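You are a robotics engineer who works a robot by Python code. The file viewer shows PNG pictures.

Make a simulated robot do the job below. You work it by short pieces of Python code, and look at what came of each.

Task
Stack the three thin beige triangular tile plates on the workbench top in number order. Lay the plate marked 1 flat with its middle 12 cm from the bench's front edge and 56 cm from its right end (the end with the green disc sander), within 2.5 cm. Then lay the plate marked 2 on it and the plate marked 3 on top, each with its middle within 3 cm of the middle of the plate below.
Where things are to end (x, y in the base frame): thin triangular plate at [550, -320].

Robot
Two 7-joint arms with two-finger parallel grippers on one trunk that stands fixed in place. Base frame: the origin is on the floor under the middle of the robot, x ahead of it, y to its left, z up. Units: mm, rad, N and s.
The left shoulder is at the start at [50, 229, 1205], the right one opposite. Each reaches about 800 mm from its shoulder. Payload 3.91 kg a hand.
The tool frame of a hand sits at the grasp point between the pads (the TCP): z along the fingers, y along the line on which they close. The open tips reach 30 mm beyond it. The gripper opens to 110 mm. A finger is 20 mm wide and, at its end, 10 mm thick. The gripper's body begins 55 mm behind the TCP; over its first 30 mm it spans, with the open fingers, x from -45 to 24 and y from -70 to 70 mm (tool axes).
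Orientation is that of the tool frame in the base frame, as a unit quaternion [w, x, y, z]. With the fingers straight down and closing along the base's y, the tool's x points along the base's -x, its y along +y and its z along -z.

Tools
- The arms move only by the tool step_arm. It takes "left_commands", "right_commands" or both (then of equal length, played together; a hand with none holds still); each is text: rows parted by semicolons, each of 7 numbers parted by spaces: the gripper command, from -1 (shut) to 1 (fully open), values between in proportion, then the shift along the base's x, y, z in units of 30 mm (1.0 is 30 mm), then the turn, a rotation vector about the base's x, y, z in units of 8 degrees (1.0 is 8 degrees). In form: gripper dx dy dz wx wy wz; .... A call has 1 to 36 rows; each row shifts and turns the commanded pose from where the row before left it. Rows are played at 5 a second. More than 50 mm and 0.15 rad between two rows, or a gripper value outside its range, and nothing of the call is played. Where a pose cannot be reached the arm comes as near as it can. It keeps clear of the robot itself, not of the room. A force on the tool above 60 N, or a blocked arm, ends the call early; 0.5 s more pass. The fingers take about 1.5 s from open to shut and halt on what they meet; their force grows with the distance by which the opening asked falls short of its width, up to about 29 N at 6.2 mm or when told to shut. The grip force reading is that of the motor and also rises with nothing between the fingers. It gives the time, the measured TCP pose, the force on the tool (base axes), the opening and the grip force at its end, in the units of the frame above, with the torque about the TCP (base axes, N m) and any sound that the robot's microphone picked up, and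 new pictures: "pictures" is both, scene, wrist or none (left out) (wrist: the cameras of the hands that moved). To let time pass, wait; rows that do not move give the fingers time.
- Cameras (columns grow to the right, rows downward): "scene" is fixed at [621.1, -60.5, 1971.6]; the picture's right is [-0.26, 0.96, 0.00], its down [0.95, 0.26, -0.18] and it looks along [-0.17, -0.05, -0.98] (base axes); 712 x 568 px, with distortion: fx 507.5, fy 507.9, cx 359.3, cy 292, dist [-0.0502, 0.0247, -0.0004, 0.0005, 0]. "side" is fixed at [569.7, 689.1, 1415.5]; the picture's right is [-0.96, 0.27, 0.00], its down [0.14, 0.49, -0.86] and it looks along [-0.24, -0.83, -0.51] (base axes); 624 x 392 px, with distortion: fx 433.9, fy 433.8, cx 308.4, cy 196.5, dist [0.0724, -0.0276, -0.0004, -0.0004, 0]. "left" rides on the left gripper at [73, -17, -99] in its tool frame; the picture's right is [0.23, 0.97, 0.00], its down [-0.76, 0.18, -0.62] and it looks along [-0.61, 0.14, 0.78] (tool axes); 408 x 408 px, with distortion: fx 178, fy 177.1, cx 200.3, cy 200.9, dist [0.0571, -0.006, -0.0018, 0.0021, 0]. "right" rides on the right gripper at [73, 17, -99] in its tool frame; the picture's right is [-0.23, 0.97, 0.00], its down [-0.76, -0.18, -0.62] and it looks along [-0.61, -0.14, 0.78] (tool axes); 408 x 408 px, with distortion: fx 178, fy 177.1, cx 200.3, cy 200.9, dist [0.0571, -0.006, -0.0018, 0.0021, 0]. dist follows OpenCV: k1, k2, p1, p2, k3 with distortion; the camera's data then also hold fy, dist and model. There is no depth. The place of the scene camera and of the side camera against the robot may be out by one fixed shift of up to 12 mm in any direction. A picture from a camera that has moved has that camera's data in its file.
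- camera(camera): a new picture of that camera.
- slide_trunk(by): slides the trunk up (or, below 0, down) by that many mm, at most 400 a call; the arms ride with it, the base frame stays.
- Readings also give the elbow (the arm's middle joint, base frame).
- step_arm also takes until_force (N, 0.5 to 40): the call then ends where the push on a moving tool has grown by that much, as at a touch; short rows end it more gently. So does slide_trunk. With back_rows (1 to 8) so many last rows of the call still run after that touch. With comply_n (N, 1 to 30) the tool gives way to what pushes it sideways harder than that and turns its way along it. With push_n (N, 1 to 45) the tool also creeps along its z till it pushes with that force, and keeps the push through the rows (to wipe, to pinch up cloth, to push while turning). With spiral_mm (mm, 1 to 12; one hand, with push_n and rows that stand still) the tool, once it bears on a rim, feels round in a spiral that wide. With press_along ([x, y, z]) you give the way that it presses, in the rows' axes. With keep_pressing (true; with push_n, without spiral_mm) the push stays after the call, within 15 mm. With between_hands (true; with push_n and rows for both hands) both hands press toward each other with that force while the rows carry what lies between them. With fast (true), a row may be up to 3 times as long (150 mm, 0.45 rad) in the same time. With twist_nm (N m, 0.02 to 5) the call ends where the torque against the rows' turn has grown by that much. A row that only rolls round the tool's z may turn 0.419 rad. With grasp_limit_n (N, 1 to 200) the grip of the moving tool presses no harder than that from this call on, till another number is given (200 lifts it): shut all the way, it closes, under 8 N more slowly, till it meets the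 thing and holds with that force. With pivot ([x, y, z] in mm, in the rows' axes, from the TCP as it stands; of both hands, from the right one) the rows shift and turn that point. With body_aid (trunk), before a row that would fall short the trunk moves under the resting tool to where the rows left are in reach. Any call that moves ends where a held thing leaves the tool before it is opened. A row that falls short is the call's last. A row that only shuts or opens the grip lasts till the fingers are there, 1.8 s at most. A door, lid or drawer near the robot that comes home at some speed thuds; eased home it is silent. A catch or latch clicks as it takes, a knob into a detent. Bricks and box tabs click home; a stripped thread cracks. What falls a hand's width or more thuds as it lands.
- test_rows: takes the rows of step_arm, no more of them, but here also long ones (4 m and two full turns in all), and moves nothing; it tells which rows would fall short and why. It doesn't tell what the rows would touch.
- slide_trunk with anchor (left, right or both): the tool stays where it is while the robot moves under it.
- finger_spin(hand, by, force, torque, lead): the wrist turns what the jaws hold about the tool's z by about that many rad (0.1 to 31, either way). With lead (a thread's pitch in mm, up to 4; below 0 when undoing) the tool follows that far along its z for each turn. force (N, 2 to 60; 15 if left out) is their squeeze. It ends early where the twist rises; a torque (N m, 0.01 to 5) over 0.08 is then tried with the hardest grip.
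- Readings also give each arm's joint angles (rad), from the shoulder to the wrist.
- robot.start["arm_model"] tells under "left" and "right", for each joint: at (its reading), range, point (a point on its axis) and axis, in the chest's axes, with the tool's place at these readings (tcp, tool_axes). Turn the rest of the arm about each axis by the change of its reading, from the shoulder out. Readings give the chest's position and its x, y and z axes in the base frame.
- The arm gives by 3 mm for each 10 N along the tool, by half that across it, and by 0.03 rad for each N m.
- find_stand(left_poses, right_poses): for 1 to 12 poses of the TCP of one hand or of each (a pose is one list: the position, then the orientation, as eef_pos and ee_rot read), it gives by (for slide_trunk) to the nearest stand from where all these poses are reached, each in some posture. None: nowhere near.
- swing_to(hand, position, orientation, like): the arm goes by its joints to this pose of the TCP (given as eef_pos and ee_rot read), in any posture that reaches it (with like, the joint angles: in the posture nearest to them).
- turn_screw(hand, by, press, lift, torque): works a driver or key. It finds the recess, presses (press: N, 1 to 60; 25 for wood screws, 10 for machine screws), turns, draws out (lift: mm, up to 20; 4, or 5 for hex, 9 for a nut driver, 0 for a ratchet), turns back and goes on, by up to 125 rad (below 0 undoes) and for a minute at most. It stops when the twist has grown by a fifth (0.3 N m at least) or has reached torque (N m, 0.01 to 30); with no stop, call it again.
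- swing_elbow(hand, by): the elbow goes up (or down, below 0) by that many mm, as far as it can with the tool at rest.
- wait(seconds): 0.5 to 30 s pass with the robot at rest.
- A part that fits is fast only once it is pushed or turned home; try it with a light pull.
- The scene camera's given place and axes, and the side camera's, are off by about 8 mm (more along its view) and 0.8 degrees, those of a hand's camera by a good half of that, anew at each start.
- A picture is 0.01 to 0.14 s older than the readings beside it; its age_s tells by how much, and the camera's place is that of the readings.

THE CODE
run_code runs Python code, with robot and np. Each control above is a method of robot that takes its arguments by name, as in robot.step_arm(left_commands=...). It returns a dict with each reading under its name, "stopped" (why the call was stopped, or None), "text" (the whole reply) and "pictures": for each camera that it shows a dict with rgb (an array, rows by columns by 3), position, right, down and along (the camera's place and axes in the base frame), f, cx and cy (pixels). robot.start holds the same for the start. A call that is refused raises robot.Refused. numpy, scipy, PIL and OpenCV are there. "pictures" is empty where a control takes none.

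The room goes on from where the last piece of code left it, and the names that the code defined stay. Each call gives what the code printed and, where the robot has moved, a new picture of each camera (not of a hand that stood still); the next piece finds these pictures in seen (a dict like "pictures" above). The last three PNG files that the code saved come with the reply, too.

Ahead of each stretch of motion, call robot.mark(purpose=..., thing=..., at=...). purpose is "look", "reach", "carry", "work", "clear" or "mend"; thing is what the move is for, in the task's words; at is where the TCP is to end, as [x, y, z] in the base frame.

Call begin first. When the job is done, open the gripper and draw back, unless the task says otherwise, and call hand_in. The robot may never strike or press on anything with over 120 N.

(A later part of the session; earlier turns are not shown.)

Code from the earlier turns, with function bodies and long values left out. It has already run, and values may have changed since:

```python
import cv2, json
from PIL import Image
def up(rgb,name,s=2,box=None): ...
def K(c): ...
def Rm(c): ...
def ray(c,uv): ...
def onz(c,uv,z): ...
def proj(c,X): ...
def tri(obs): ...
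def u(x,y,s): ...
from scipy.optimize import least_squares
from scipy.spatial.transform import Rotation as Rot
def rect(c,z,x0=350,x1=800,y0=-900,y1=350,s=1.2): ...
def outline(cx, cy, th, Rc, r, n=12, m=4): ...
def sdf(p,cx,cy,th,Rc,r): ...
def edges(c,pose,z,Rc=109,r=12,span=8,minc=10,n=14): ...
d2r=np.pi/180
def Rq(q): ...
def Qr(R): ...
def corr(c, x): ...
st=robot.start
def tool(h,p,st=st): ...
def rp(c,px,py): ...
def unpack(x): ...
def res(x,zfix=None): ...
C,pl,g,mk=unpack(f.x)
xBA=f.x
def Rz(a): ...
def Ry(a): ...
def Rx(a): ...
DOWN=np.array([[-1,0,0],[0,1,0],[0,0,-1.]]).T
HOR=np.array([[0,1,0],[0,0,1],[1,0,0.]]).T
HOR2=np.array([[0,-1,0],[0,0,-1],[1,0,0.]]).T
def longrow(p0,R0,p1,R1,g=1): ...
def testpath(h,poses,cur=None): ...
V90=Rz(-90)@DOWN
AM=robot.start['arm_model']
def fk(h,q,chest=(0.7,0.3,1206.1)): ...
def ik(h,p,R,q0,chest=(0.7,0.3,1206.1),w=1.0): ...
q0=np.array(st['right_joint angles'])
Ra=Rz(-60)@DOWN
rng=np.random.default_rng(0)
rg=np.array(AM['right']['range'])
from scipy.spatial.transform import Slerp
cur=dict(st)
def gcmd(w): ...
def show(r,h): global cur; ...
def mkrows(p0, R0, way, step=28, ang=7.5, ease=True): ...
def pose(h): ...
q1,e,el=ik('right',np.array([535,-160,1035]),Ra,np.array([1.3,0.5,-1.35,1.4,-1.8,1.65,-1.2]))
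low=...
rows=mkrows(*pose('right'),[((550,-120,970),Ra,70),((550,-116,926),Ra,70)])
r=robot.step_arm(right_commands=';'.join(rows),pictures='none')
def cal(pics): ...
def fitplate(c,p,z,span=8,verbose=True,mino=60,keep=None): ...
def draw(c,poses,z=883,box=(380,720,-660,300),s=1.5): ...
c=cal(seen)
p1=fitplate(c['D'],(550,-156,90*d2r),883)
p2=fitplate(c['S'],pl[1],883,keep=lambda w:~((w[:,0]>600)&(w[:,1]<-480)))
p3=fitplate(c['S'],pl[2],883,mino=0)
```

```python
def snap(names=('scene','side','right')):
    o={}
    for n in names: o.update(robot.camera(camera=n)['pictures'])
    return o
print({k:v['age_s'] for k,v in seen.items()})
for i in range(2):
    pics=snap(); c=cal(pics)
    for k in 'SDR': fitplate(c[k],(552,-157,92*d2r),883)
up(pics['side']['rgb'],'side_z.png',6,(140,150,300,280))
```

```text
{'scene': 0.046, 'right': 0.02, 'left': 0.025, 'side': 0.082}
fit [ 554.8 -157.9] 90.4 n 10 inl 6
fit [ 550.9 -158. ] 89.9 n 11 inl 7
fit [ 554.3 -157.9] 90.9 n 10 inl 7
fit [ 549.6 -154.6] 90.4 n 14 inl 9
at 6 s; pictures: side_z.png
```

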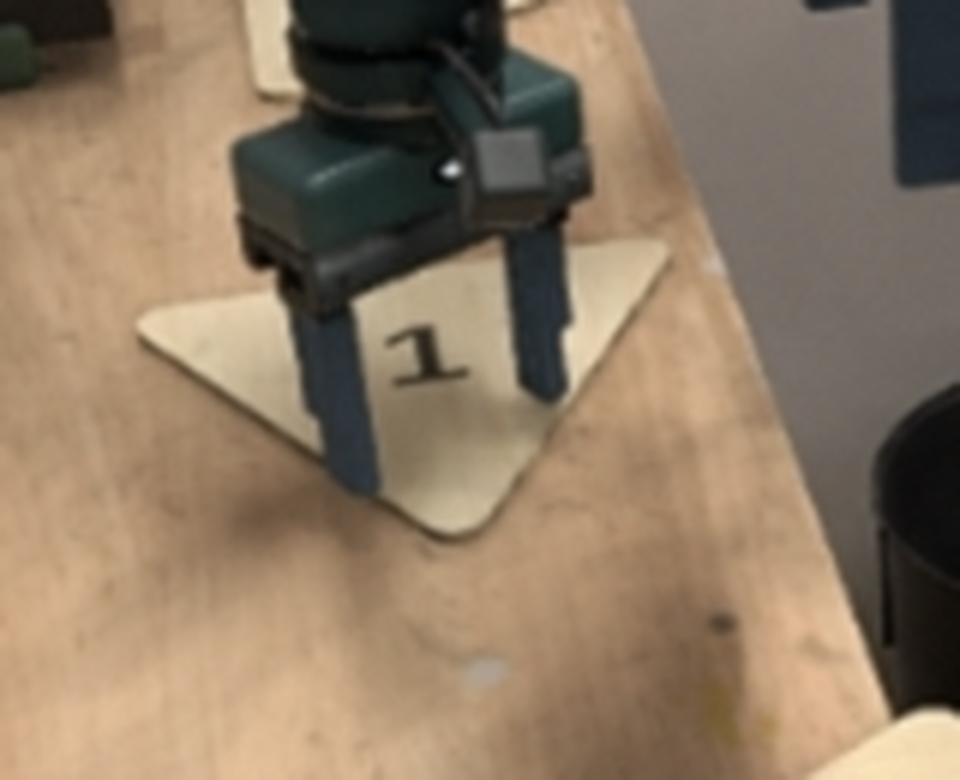

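```python
def search(c,z,xs,ys,ths):
    g=np.asarray(c['rgb']).astype(np.float32); g=g[...,1]*1.5-0.5*g[...,0]
    best=[]
    for th in ths:
        Pp,N=outline(0,0,th*d2r,105.6,12.4,n=10,m=3)
        XY=np.array([(x,y) for x in xs for y in ys],float)
        def val(off):
            W=(XY[:,None,:]+Pp+off*N).reshape(-1,2); uv=proj(c,np.c_[W,np.full(len(W),z)]).astype(np.float32).reshape(len(XY),-1,2)
            return cv2.remap(g,uv[...,0],uv[...,1],cv2.INTER_LINEAR)
        a,b=val(-4),val(4); sc=(np.clip(a-b,0,40)*(a>140)).sum(1); i=sc.argmax(); best.append((sc[i],*XY[i],th*d2r))
    return np.array(max(best)[1:])
for i in range(3):
    rr=robot.camera(camera='scene'); print(rr.get('time_s'),rr['text'][:200].replace('\n',' | '))
    pics=snap(); c=cal(pics)
    for k in 'SDR':
        p=search(c[k],883,np.arange(520,590,3),np.arange(-300,-140,3),range(78,112,4)); p1=fitplate(c[k],p,883,span=5)
Image.fromarray(np.vstack([draw(c[k],[p1,p2,p3]) for k in 'SDR'])).save('r1.png')
```

```text
None taken
fit [ 554.4 -192.9] 90.8 n 38 inl 37
fit [ 554.5 -190.2] 91.1 n 46 inl 44
fit [ 555.1 -192.9] 90.9 n 23 inl 22
None taken
fit [ 554.4 -192.9] 90.9 n 38 inl 37
fit [ 554.4 -190.3] 91.1 n 46 inl 45
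fit [ 555.1 -192.9] 90.8 n 23 inl 22
None taken
fit [ 554.5 -192.9] 90.8 n 38 inl 37
fit [ 554.5 -190.1] 91.0 n 46 inl 46
fit [ 555.1 -192.8] 90.8 n 24 inl 23
at 6 s; pictures: r1.png
```

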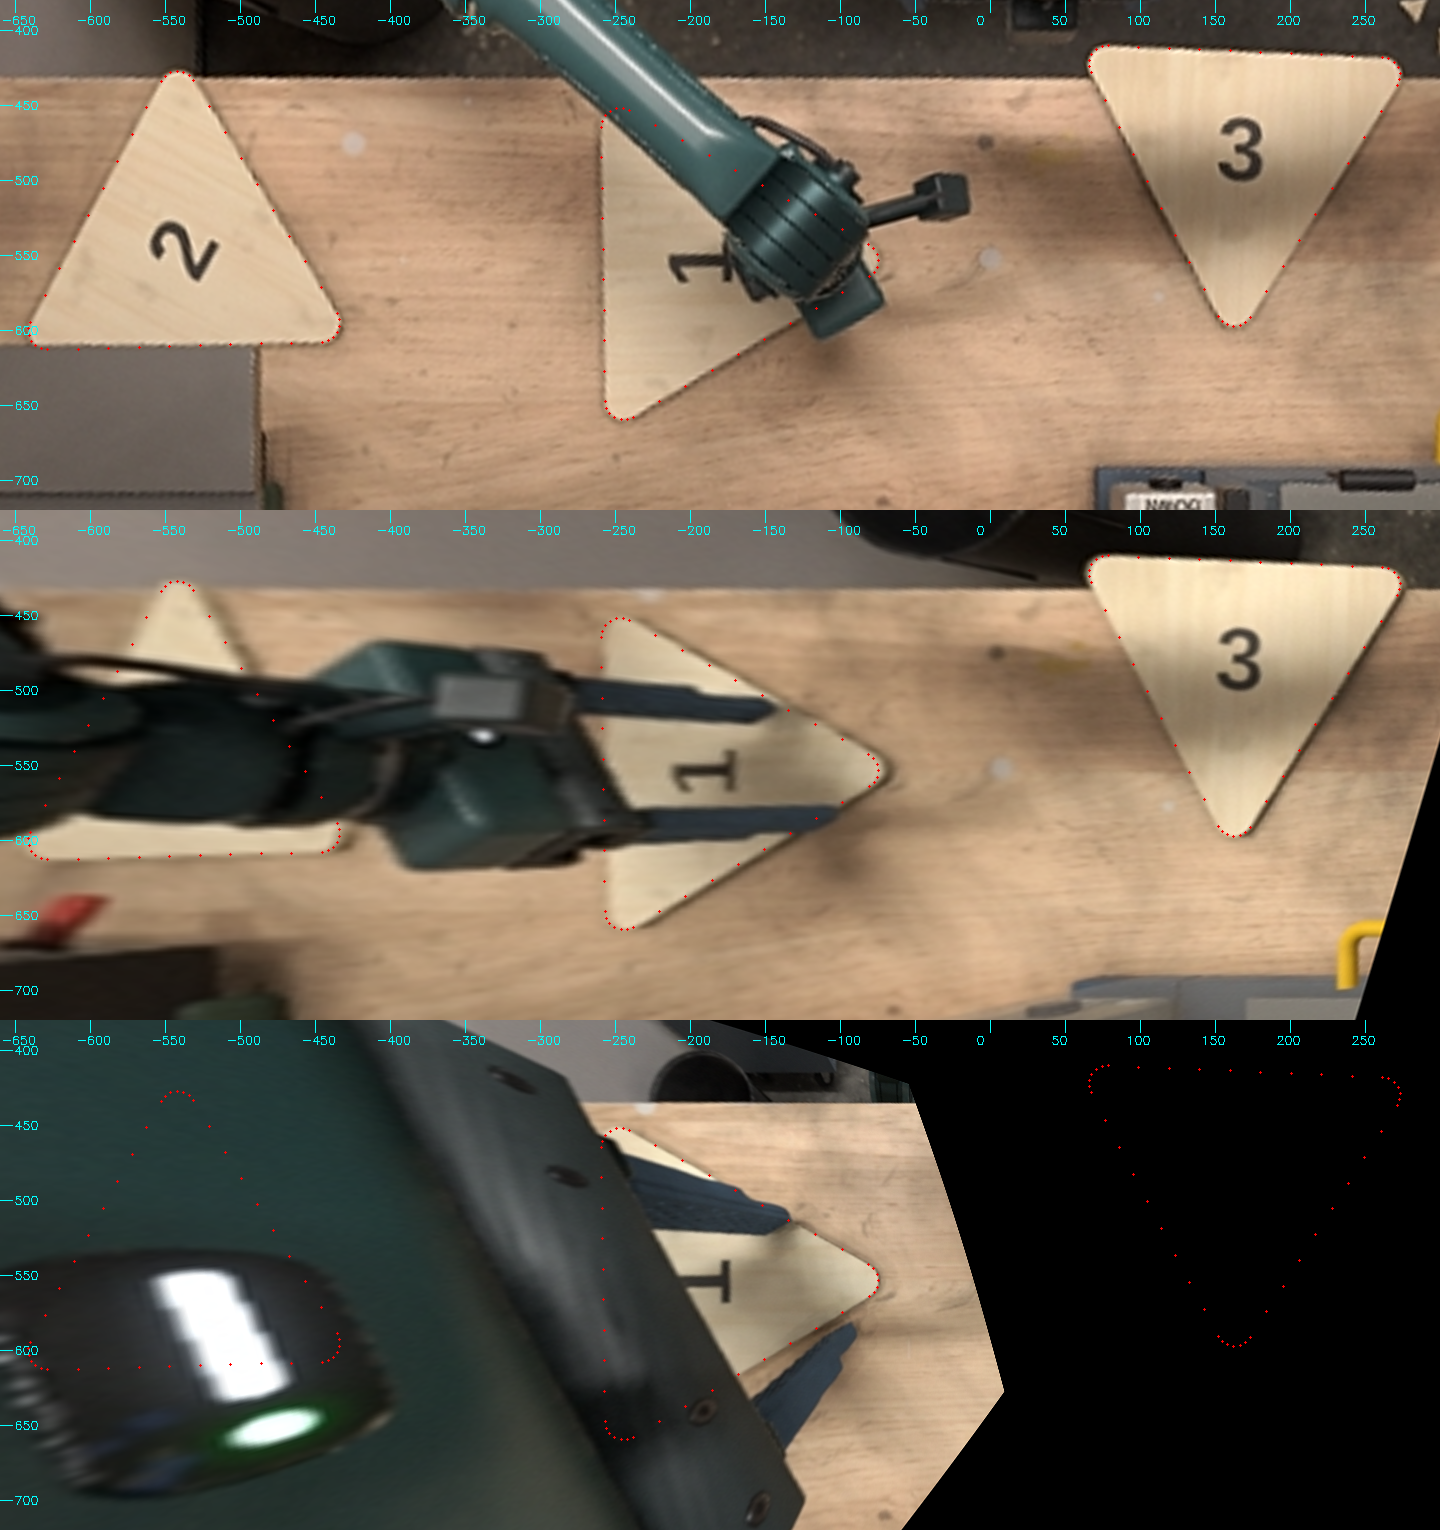

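```python
robot.mark(purpose='reach',thing='plate marked 1',at=[554.5,-193,913])
rows=mkrows(*pose('right'),[((554.5,-193,923),Ra,70)])
r=robot.step_arm(right_commands=';'.join(rows),pictures='scene'); show(r,'right')
c=cal(r['pictures']); p1=fitplate(c['S'],(554.5,-193,90.8*d2r),883)
assert np.linalg.norm(p1[:2]-[554.5,-193])<3
g=gcmd(70)
r=robot.step_arm(right_commands=';'.join([f'{g:.3f} 0 0 -0.1 0 0 0']*2+[f'{g:.3f} 0 0 -0.06 0 0 0']*8),until_force=3,pictures='none'); show(r,'right')
```

```text
t 7.2 stop None pos [554.7, -191.8, 922.8] z [ 0.001  0.002 -1.   ] y [0.866 0.5   0.002] F [-0.2, -0.6, 0.0] T [0.0, 0.0, -0.02] w 70.2 0.0 q [1.272, 0.545, -1.368, 1.274, -1.827, 1.536, -1.386] el [314.9, -372.6, 1131.1] chest [0.7, 0.3, 1206.5]
fit [ 554.6 -193.2] 91.0 n 43 inl 43
t 8.8 stop stopped in row 5 (right hand): the force on the tool changed by as much as was asked; the commanded pose now lies on the row's line, as far along as the tool got pos [554.9, -193.3, 916.1] z [ 0.  0. -1.] y [0.866 0.5   0.   ] F [-0.3, -0.1, 0.3] T [0.0, 0.05, -0.03] w 70.2 0.2 q [1.262, 0.541, -1.374, 1.264, -1.834, 1.524, -1.391] el [314.5, -369.1, 1126.9] chest [0.6, 0.3, 1206.4]
at 9 s; pictures: scene, right, side
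```

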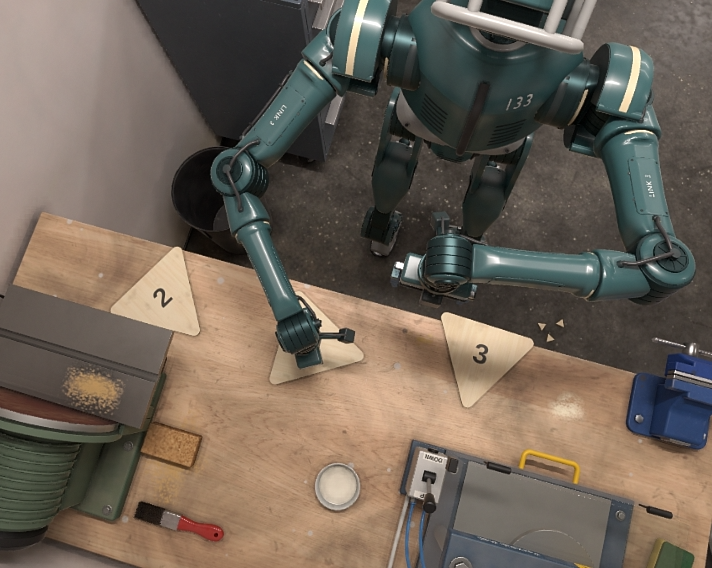

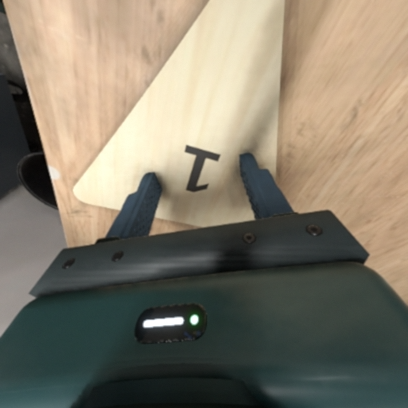

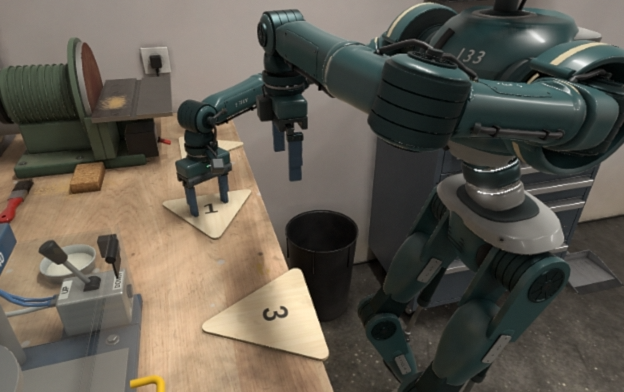

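```python
c=cal(seen)
for k in 'SDR': fitplate(c[k],p1,884)
robot.mark(purpose='carry',thing='plate marked 1',at=[550,-320,914])
p,R=pose('right')
rows=[f'{g:.3f} 0 0 0 0 0 0']*2+mkrows(p,R,[((550.3,-320,p[2]),Rz(-91)@DOWN,70)],step=10,ang=3)
print(len(rows),robot.test_rows(right_commands=';'.join(rows))['text'])
r=robot.step_arm(right_commands=';'.join(rows),push_n=6,pictures='both'); show(r,'right')
c=cal(r['pictures'])
for k in 'DRS':
    p=search(c[k],884,np.arange(520,590,3),np.arange(-340,-180,3),range(50,100,4)); p1=fitplate(c[k],p,884,span=5)
Image.fromarray(np.vstack([draw(c[k],[p1,p2,p3],z=884) for k in 'SDR'])).save('r1.png')
```

```text
fit [ 554.8 -193.1] 91.0 n 42 inl 42
fit [ 555.  -191.3] 90.9 n 54 inl 52
fit [ 555.2 -191.9] 90.8 n 35 inl 35
16 every row is in reach
t 12.4 stop None pos [549.7, -318.9, 914.9] z [ 0.001  0.004 -1.   ] y [ 1.    -0.013  0.001] F [1.0, 2.2, 5.2] T [-0.02, 0.1, -0.01] w 70.1 0.1 q [1.223, 0.775, -1.311, 1.246, -1.803, 1.503, -1.112] el [272.1, -432.7, 1129.5] chest [0.2, 0.6, 1206.5]
Traceback (most recent call last):
  File "code14", line 11, in <module>
    p=search(c[k],884,np.arange(520,590,3),np.arange(-340,-180,3),range(50,100,4)); p1=fitplate(c[k],p,884,span=5)
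             ~^^^
KeyError: 'D'
at 12 s; pictures: scene, right, side
```

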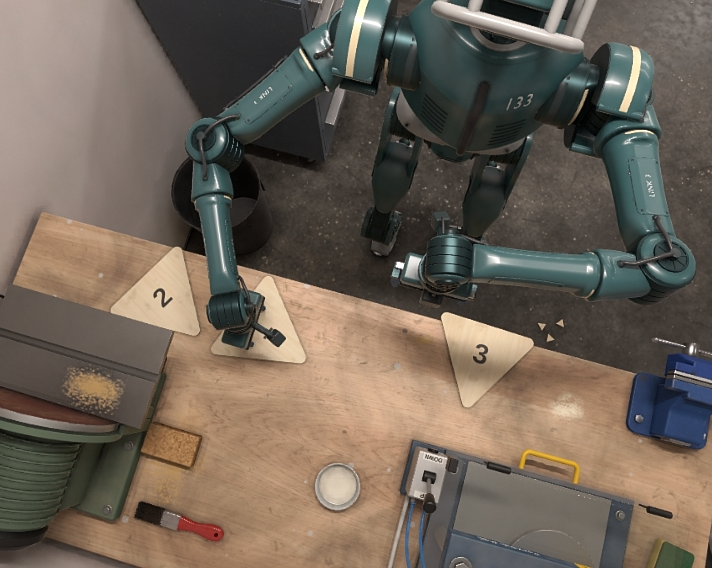

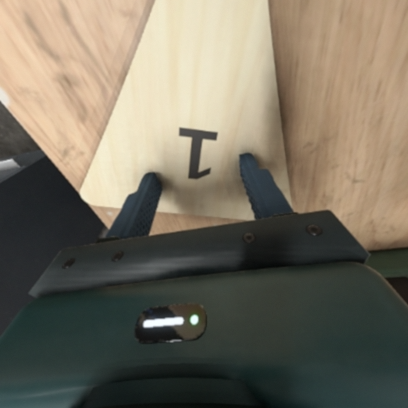

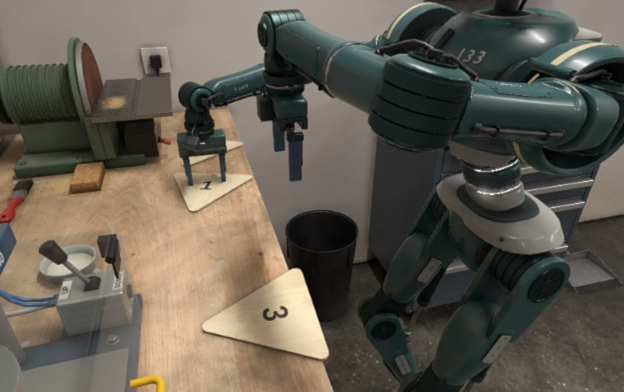

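```python
c=cal(seen)
for k in 'DRS':
    p=search(c[k],884,np.arange(520,590,3),np.arange(-340,-280,3),range(50,90,3)); p1=fitplate(c[k],p,884,span=5)
p2=fitplate(c['S'],pl[1],884,keep=lambda w:~((w[:,0]>600)&(w[:,1]<-480)))
Image.fromarray(np.vstack([draw(c[k],[p1,p2,p3],z=884) for k in 'SDR'])).save('r1.png')
```

```text
fit [ 553.1 -303. ] 69.8 n 48 inl 44
fit [ 554.5 -302. ] 69.8 n 24 inl 24
fit [ 553.6 -304.5] 69.7 n 46 inl 46
fit [ 545.4 -538.3] 181.6 n 44 inl 44
at 12 s; pictures: r1.png
```

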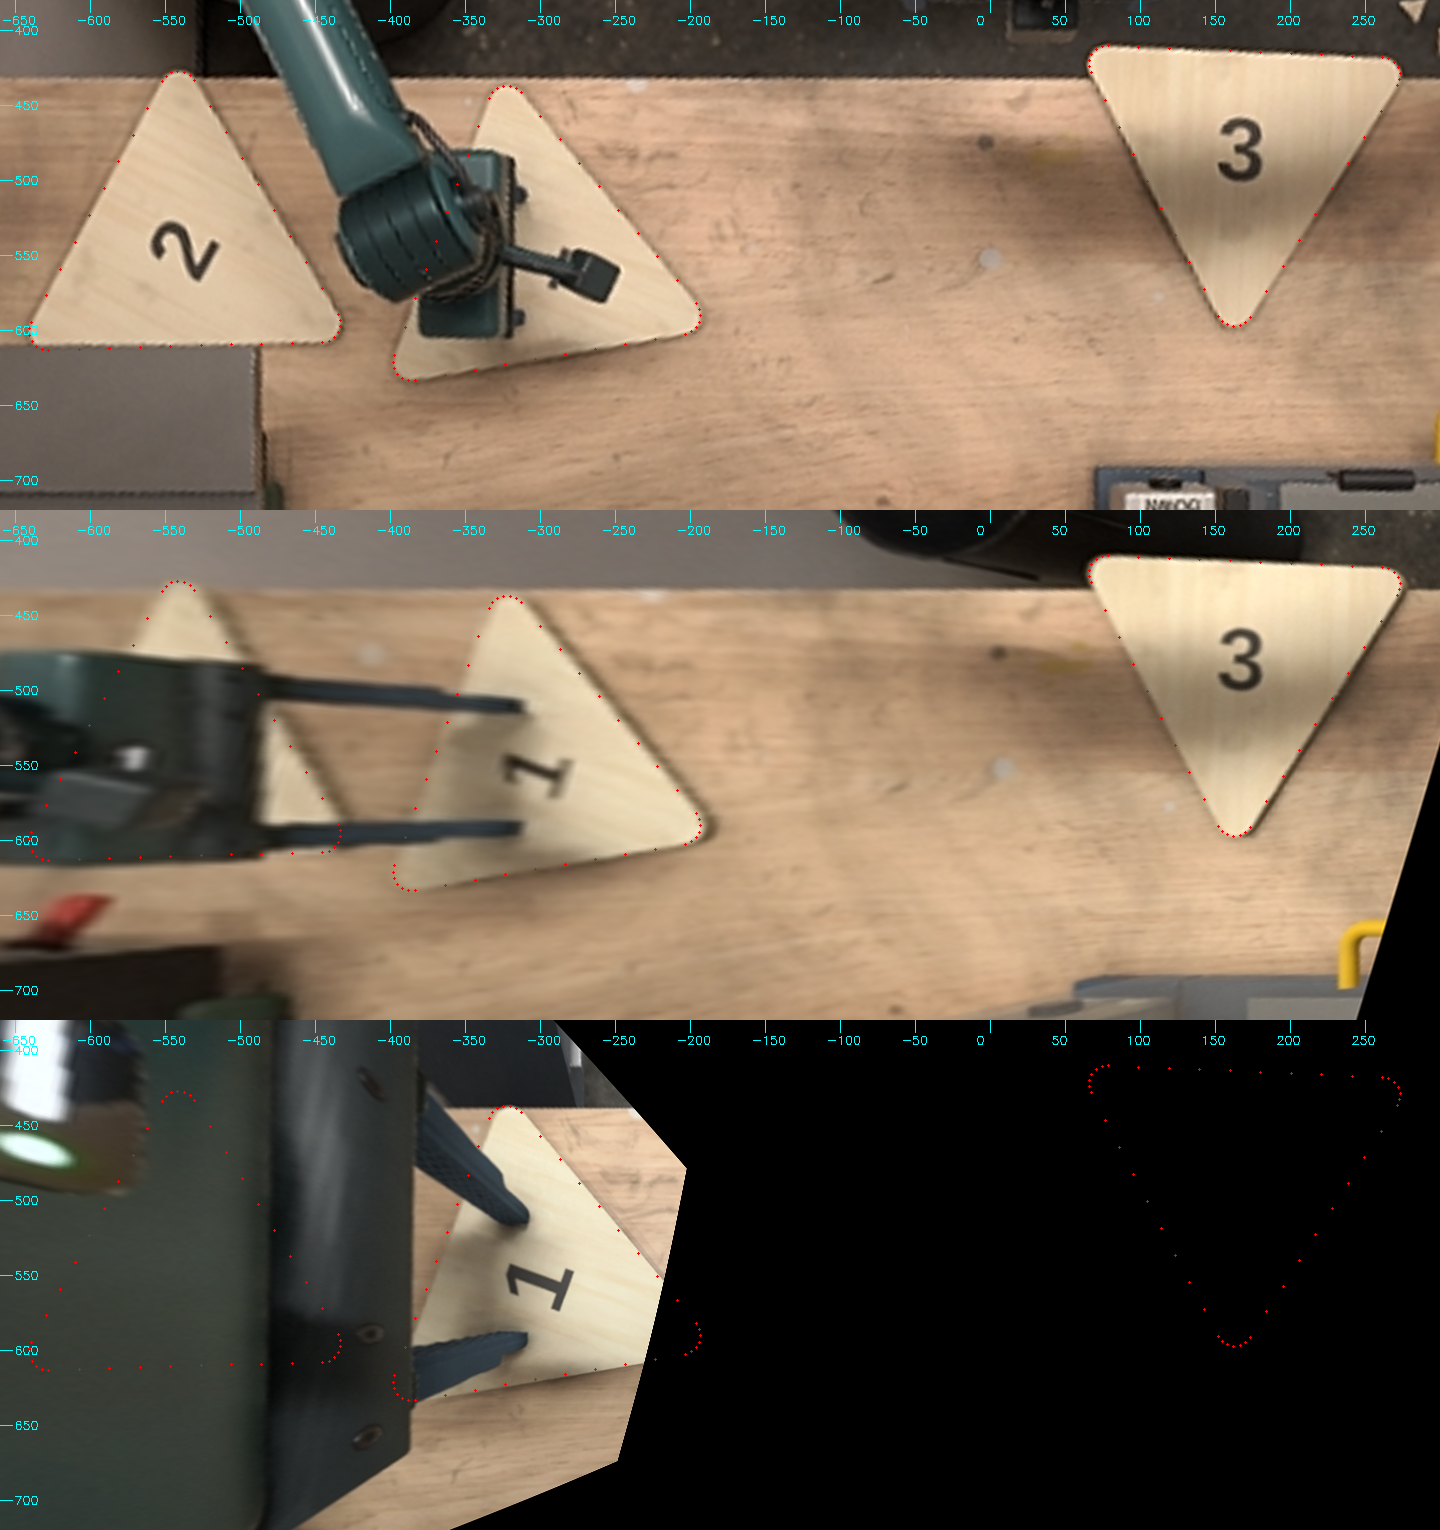

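```python
robot.mark(purpose='carry',thing='plate marked 1',at=[544,-335,914])
p,R=pose('right')
rows=[f'{g:.3f} 0 0 0 0 0 0']*2+mkrows(p,R,[((543.8,-335,p[2]),Rz(-100.5)@DOWN,70)],step=5,ang=3)
r=robot.step_arm(right_commands=';'.join(rows),push_n=9,pictures='none'); show(r,'right')
c=cal(snap())
for k in 'DRS':
    p=search(c[k],884,np.arange(530,570,3),np.arange(-340,-290,3),range(50,76,3)); p1=fitplate(c[k],p,884,span=5)
```

```text
t 14.1 stop None pos [545.6, -335.8, 916.4] z [ 0.002  0.004 -1.   ] y [ 0.983 -0.186  0.001] F [1.4, 1.2, 9.5] T [-0.05, -0.02, 0.08] w 69.7 0.0 q [1.211, 0.81, -1.297, 1.257, -1.803, 1.501, -0.963] el [267.3, -438.3, 1131.4] chest [0.2, 0.7, 1206.5]
fit [ 551.  -319.2] 62.6 n 49 inl 46
fit [ 551.2 -319.3] 62.5 n 33 inl 32
fit [ 551.4 -321.2] 62.6 n 42 inl 42
at 14 s; pictures: scene, right, side
```

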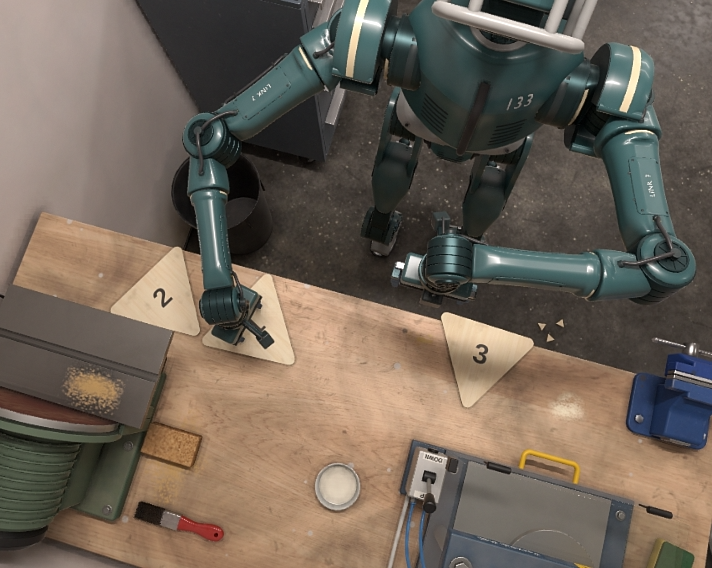

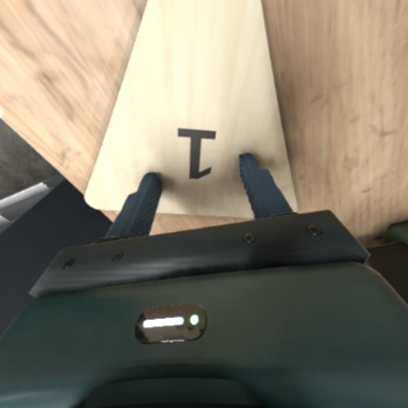

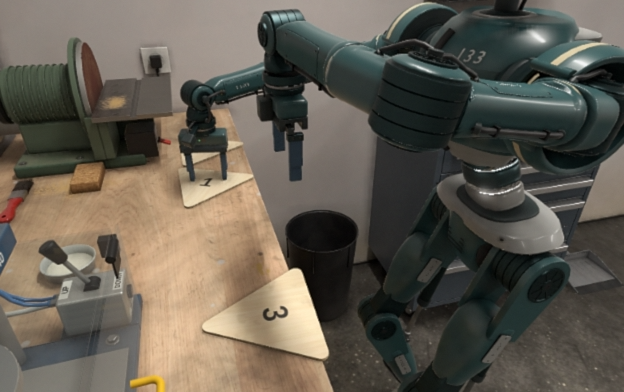

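```python
robot.mark(purpose='reach',thing='plate marked 2',at=[510,-539,915])
p,R=pose('right')
rows=mkrows(p,R,[((p[0]-2,p[1]-2,934),R,70),((515,-375,948),Rz(-98)@DOWN,30),((508,-500,945),Rz(-92)@DOWN,24),((510,-539,924),V90,24)])
print(len(rows),robot.test_rows(right_commands=';'.join(rows))['text'])
r=robot.step_arm(right_commands=';'.join(rows),pictures='none'); show(r,'right')
c=cal(snap())
for k in 'DS': fitplate(c[k],p1,885)
pp=[fitplate(c[k],p2,885,keep=(lambda w:~((w[:,0]>600)&(w[:,1]<-480))) if k=='S' else None) for k in 'DRS']
```

```text
10 every row is in reach
t 16.6 stop None pos [507.4, -538.1, 918.0] z [-0.006 -0.008 -1.   ] y [ 1.    -0.    -0.006] F [-0.2, -0.5, 0.2] T [-0.03, 0.01, 0.01] w 24.6 0.0 q [1.194, 1.03, -1.253, 0.944, -1.728, 1.456, -1.679] el [217.9, -487.8, 1147.4] chest [0.7, 0.3, 1206.5]
fit [ 550.7 -318. ] 62.5 n 66 inl 61
fit [ 551.2 -321. ] 62.6 n 63 inl 63
fit [ 544.7 -534.8] 181.9 n 46 inl 40
fit [ 545.4 -537.8] 181.2 n 35 inl 35
fit [ 545.2 -538.2] 181.5 n 27 inl 27
at 17 s; pictures: scene, right, side
```

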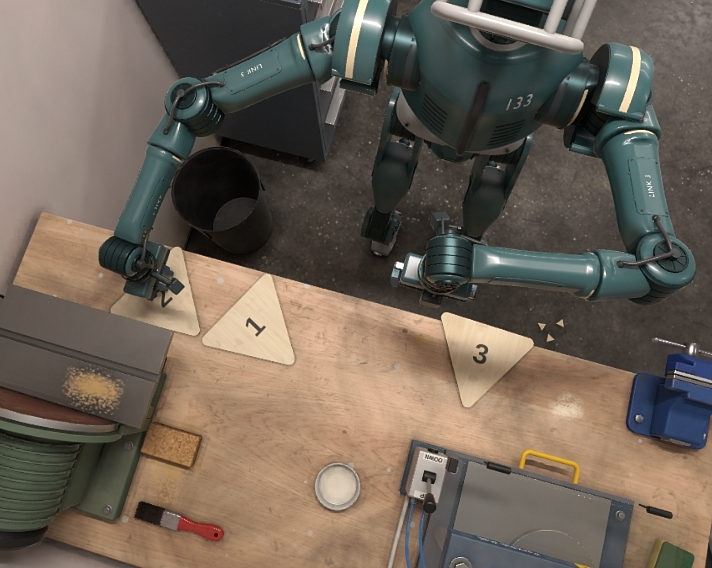

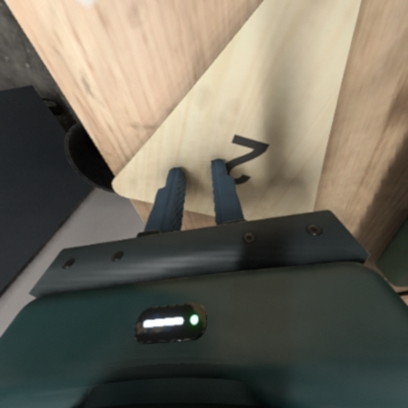

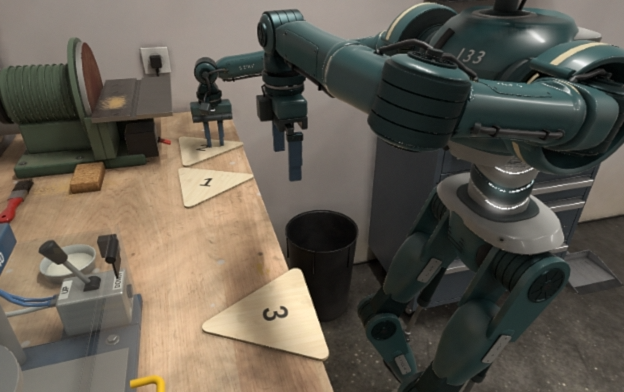

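```python
robot.mark(purpose='work',thing='plate marked 2',at=[470,-538,915])
g=gcmd(24); p,R=pose('right')
rows=[f'{g:.3f} 0 0 0 0 0 0']*4+mkrows(p,R,[(p+[-38,0,0],R,24)],step=7)
r=robot.step_arm(right_commands=';'.join(rows),push_n=7,pictures='none'); show(r,'right')
c=cal(snap())
for k in 'DRS':
    p=search(c[k],884,np.arange(495,550,3),np.arange(-550,-525,3),range(172,190,3)); p2=fitplate(c[k],p,884,span=5,mino=0)
```

```text
t 19.1 stop None pos [472.7, -538.6, 916.9] z [ 0.    -0.008 -1.   ] y [1. 0. 0.] F [3.4, -0.5, 7.2] T [0.0, 0.03, -0.02] w 23.8 0.0 q [1.124, 1.175, -1.244, 1.161, -1.696, 1.421, -1.6] el [178.0, -508.2, 1152.3] chest [0.5, 0.8, 1206.5]
fit [ 509.4 -535.1] 181.7 n 51 inl 44
fit [ 509.7 -536.1] 181.3 n 38 inl 38
fit [ 509.1 -537.8] 181.4 n 52 inl 51
at 19 s; pictures: scene, right, side
```

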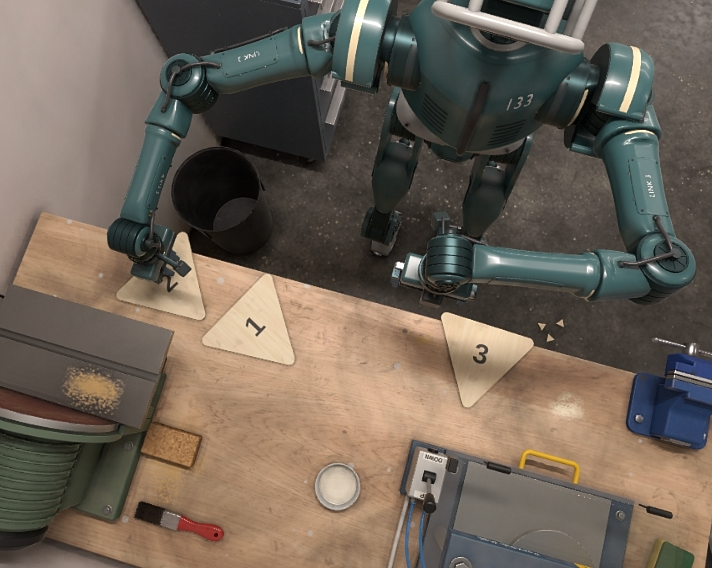

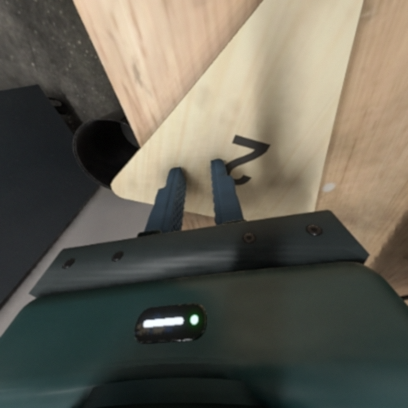

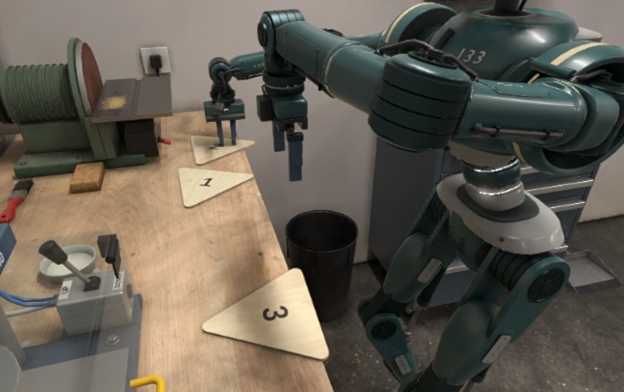

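```python
robot.mark(purpose='reach',thing='plate marked 2',at=[393,-540,883])
p,R=pose('right'); p=p+[-2,0,-4]   # the commanded pose lies a little deeper than the reading while it presses
way=[((469,-539,935),R,24),((420,-540,958),Ry(-25)@V90,40),((360,-540,945),Ry(-55)@V90,40),((338,-540,905),Ry(-80)@V90,40),((338,-540,884),HOR,40)]
rows=mkrows(p,R,way,step=26,ang=6.5)
t=robot.test_rows(right_commands=';'.join(rows))['text']; print(len(rows),t)
assert 'every row' in t
r=robot.step_arm(right_commands=';'.join(rows),pictures='none'); show(r,'right')
```

```text
16 every row is in reach
t 23.1 stop None pos [337.1, -541.1, 882.6] z [ 1.     0.002 -0.006] y [0.006 0.    1.   ] F [-0.6, 0.3, 0.6] T [0.01, -0.05, 0.03] w 40.0 0.1 q [1.223, 1.473, -2.581, 1.569, -1.478, -1.356, -1.623] el [82.1, -534.3, 1179.3] chest [-0.0, 0.5, 1206.8]
at 23 s; pictures: scene, right, side
```

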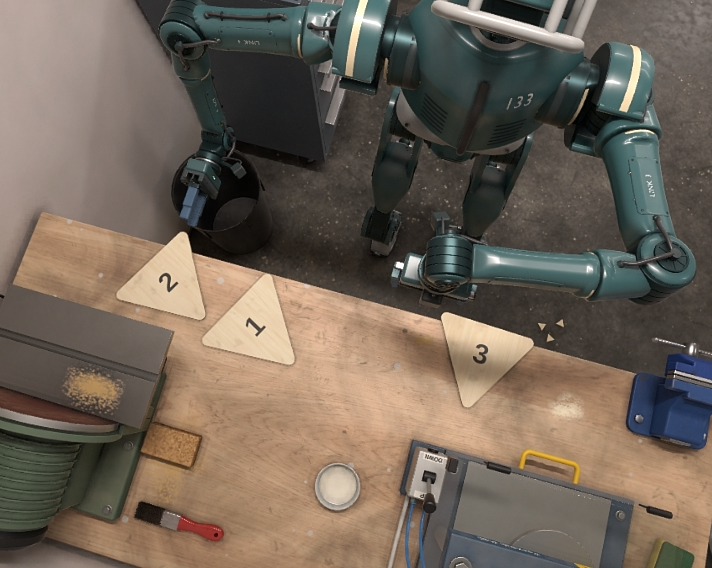

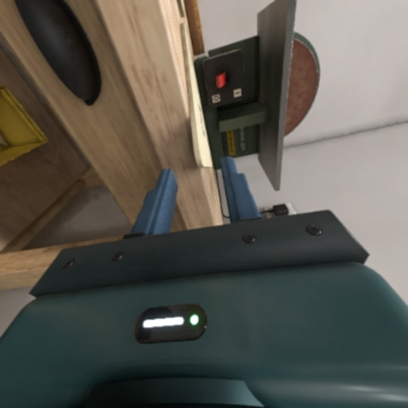

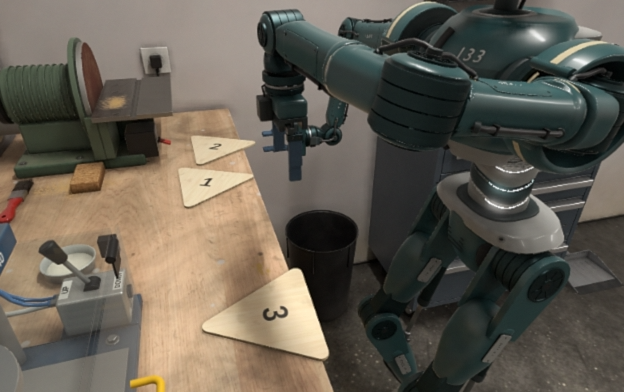

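```python
c=cal(seen)
def over(c,pts,box,s,name,col=(255,0,0)):
    im=Image.fromarray(np.asarray(c['rgb']).astype(np.uint8)).crop(box); im=np.array(im.resize((im.width*s,im.height*s),Image.BICUBIC))
    for P_,col in pts:
        for q in proj(c,P_): cv2.circle(im,(int(round((q[0]+.5-box[0])*s)),int(round((q[1]+.5-box[1])*s))),1,col,-1)
    Image.fromarray(im).save(name)
def ol3(p,z):
    Pp,_=outline(*p,105.6,12.4,n=16,m=7); return np.c_[Pp,np.full(len(Pp),z)]
def fing(h,w):
    return tool(h,[[sx*10,sy*(w/2),zz] for sx in (-1,1) for sy in (-1,1) for zz in (30,20,10,0)],cur)
be=np.array([[431,y,881] for y in range(-700,-200,15)])
over(c['R'],[(ol3(p2,885),(255,0,0)),(fing('right',40),(0,255,0)),(be,(0,255,255))],(130,0,280,230),6,'a.png')
over(c['D'],[(ol3(p2,885),(255,0,0)),(fing('right',40),(0,255,0))],(170,100,350,220),7,'b.png')
print(testpath('right',[((394,-540.4,883),HOR),((394,-540.4,905),HOR),((394,-430,910),HOR),((394,-325,905),HOR),((394,-325,887),HOR),((350,-325,887),HOR),((398,-325,870),HOR),((340,-325,880),HOR),((345,-130,883),Rz(30)@HOR),((395,-100,883),Rz(30)@HOR),((395,-100,910),Rz(30)@HOR),((394,-325,905),HOR)],cur))
```

```text
Traceback (most recent call last):
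  File "code20", line 13, in <module>
    over(c['R'],[(ol3(p2,885),(255,0,0)),(fing('right',40),(0,255,0)),(be,(0,255,255))],(130,0,280,230),6,'a.png')
    ~~~~^^^^^^^^^^^^^^^^^^^^^^^^^^^^^^^^^^^^^^^^^^^^^^^^^^^^^^^^^^^^^^^^^^^^^^^^^^^^^^^^^^^^^^^^^^^^^^^^^^^^^^^^^^
  File "code20", line 6, in over
    for q in proj(c,P_): cv2.circle(im,(int(round((q[0]+.5-box[0])*s)),int(round((q[1]+.5-box[1])*s))),1,col,-1)
                         ~~~~~~~~~~^^^^^^^^^^^^^^^^^^^^^^^^^^^^^^^^^^^^^^^^^^^^^^^^^^^^^^^^^^^^^^^^^^^^^^^^^^^^^
cv2.error: OpenCV(4.12.0) :-1: error: (-5:Bad argument) in function 'circle'
> Overload resolution failed:
>  - Can't parse 'center'. Sequence item with index 0 has a wrong type
>  - Can't parse 'center'. Sequence item with index 0 has a wrong type
at 23 s; pictures: none, as the robot has not moved
```

```python
def over(c,pts,box,s,name):
    im=Image.fromarray(np.asarray(c['rgb']).astype(np.uint8)).crop(box); im=np.array(im.resize((im.width*s,im.height*s),Image.BICUBIC))
    for P_,col in pts:
        for q in proj(c,P_):
            if np.abs(q).max()<2000: cv2.circle(im,(int(round((q[0]+.5-box[0])*s)),int(round((q[1]+.5-box[1])*s))),1,col,-1)
    Image.fromarray(im).save(name)
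over(c['R'],[(ol3(p2,885),(255,0,0)),(fing('right',40),(0,255,0)),(be,(0,255,255))],(130,0,280,230),6,'a.png')
over(c['D'],[(ol3(p2,885),(255,0,0)),(fing('right',40),(0,255,0))],(170,100,350,220),7,'b.png')
print(testpath('right',[((394,-540.4,883),HOR),((394,-540.4,905),HOR),((394,-430,910),HOR),((394,-325,905),HOR),((394,-325,887),HOR),((350,-325,887),HOR),((398,-325,870),HOR),((340,-325,880),HOR),((345,-130,883),Rz(30)@HOR),((395,-100,883),Rz(30)@HOR),((395,-100,910),Rz(30)@HOR),((394,-325,905),HOR)],cur))
```

```text
every row is in reach
at 23 s; pictures: scene, side, a.png, b.png
```

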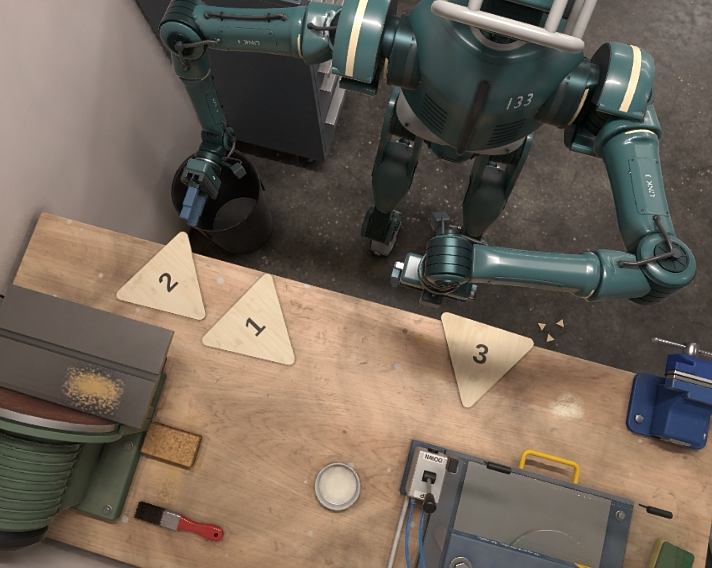

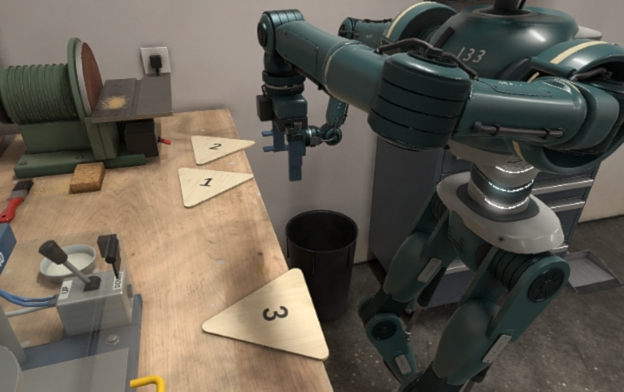

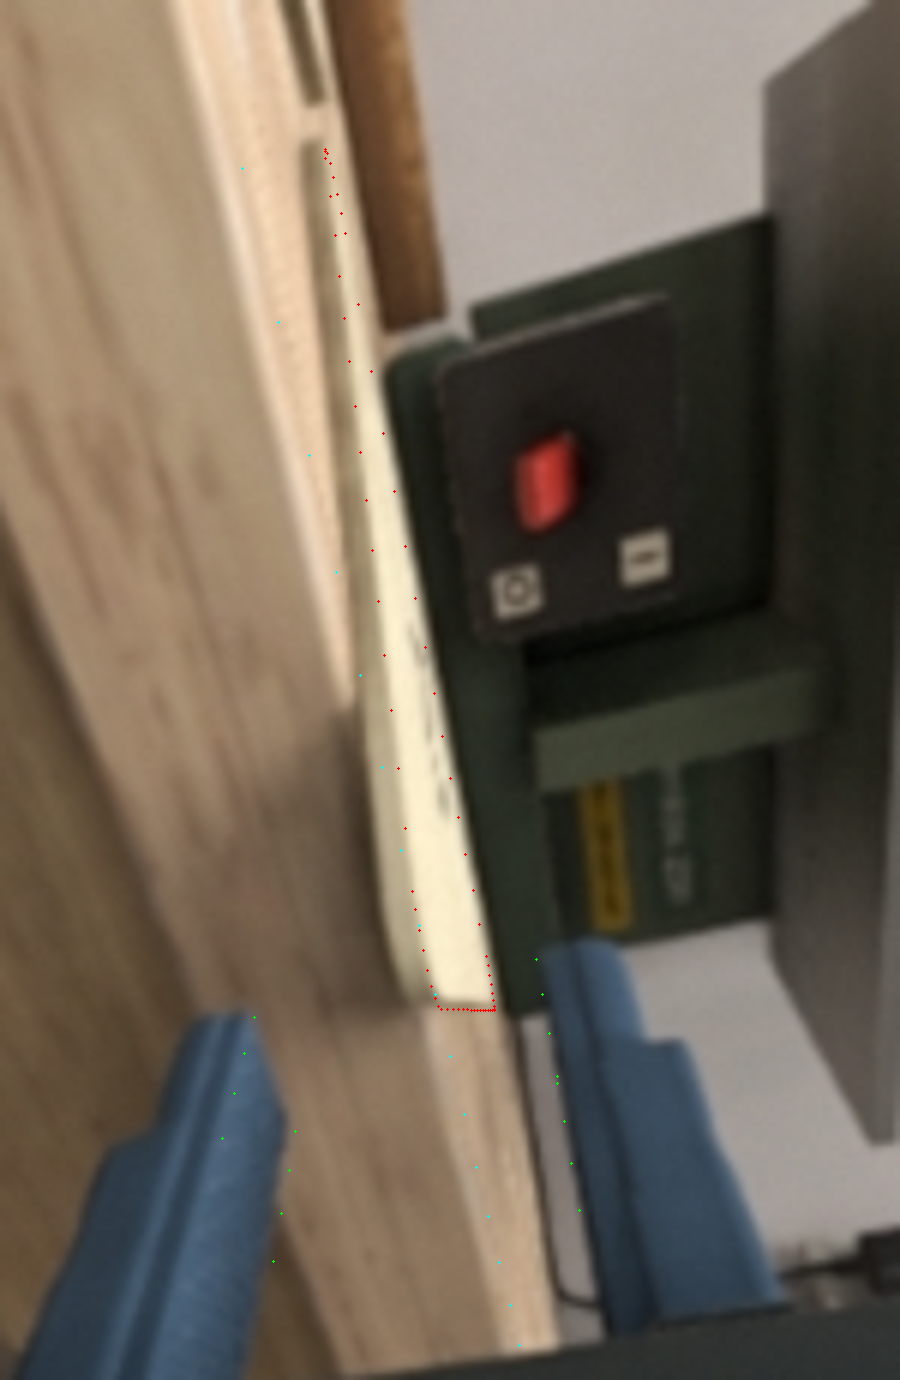

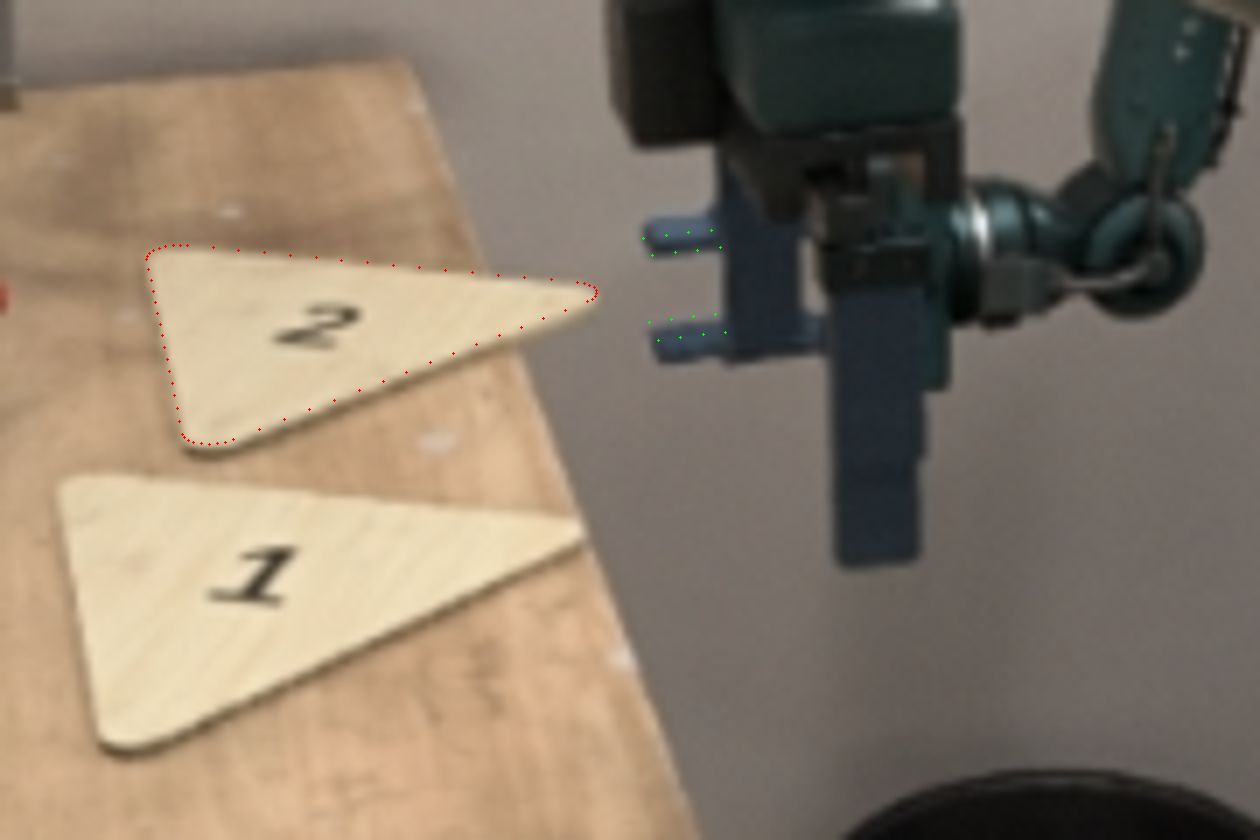

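```python
p,R=pose('right')
rows=mkrows(p,R,[((393,-540.4,882.7),HOR,22)],step=18)
r=robot.step_arm(right_commands=';'.join(rows),pictures='none'); show(r,'right')
p,R=pose('right')
assert abs(p[2]-882.7)<2.5
r=robot.step_arm(right_commands='-1 0 0 0 0 0 0;-1 0 0 0 0 0 0',pictures='none'); show(r,'right')
c=cal(snap())
for k in 'DS': p2=fitplate(c[k],p2,885,mino=0)
over(c['R'],[(ol3(p2,885),(255,0,0)),(fing('right',5),(0,255,0)),(be,(0,255,255))],(130,0,280,230),5,'a.png')
```

```text
t 24.5 stop None pos [393.2, -539.0, 883.6] z [ 1.     0.006 -0.002] y [0.002 0.    1.   ] F [0.0, 0.1, -0.1] T [0.01, 0.0, 0.0] w 21.7 0.1 q [1.047, 1.429, -2.253, 1.51, -1.466, -1.204, -1.621] el [92.8, -531.3, 1164.6] chest [0.1, -0.1, 1203.0]
t 25.4 stop None pos [393.3, -539.0, 883.9] z [ 1.     0.001 -0.001] y [0.001 0.001 1.   ] F [0.0, 0.3, 0.6] T [0.02, -0.06, 0.02] w 5.9 29.1 q [1.049, 1.429, -2.255, 1.51, -1.466, -1.204, -1.62] el [92.8, -531.3, 1164.6] chest [0.1, 0.0, 1202.9]
fit [ 508.7 -533.5] 181.5 n 58 inl 48
fit [ 508.8 -537.1] 181.4 n 59 inl 59
at 25 s; pictures: scene, right, side, a.png
```

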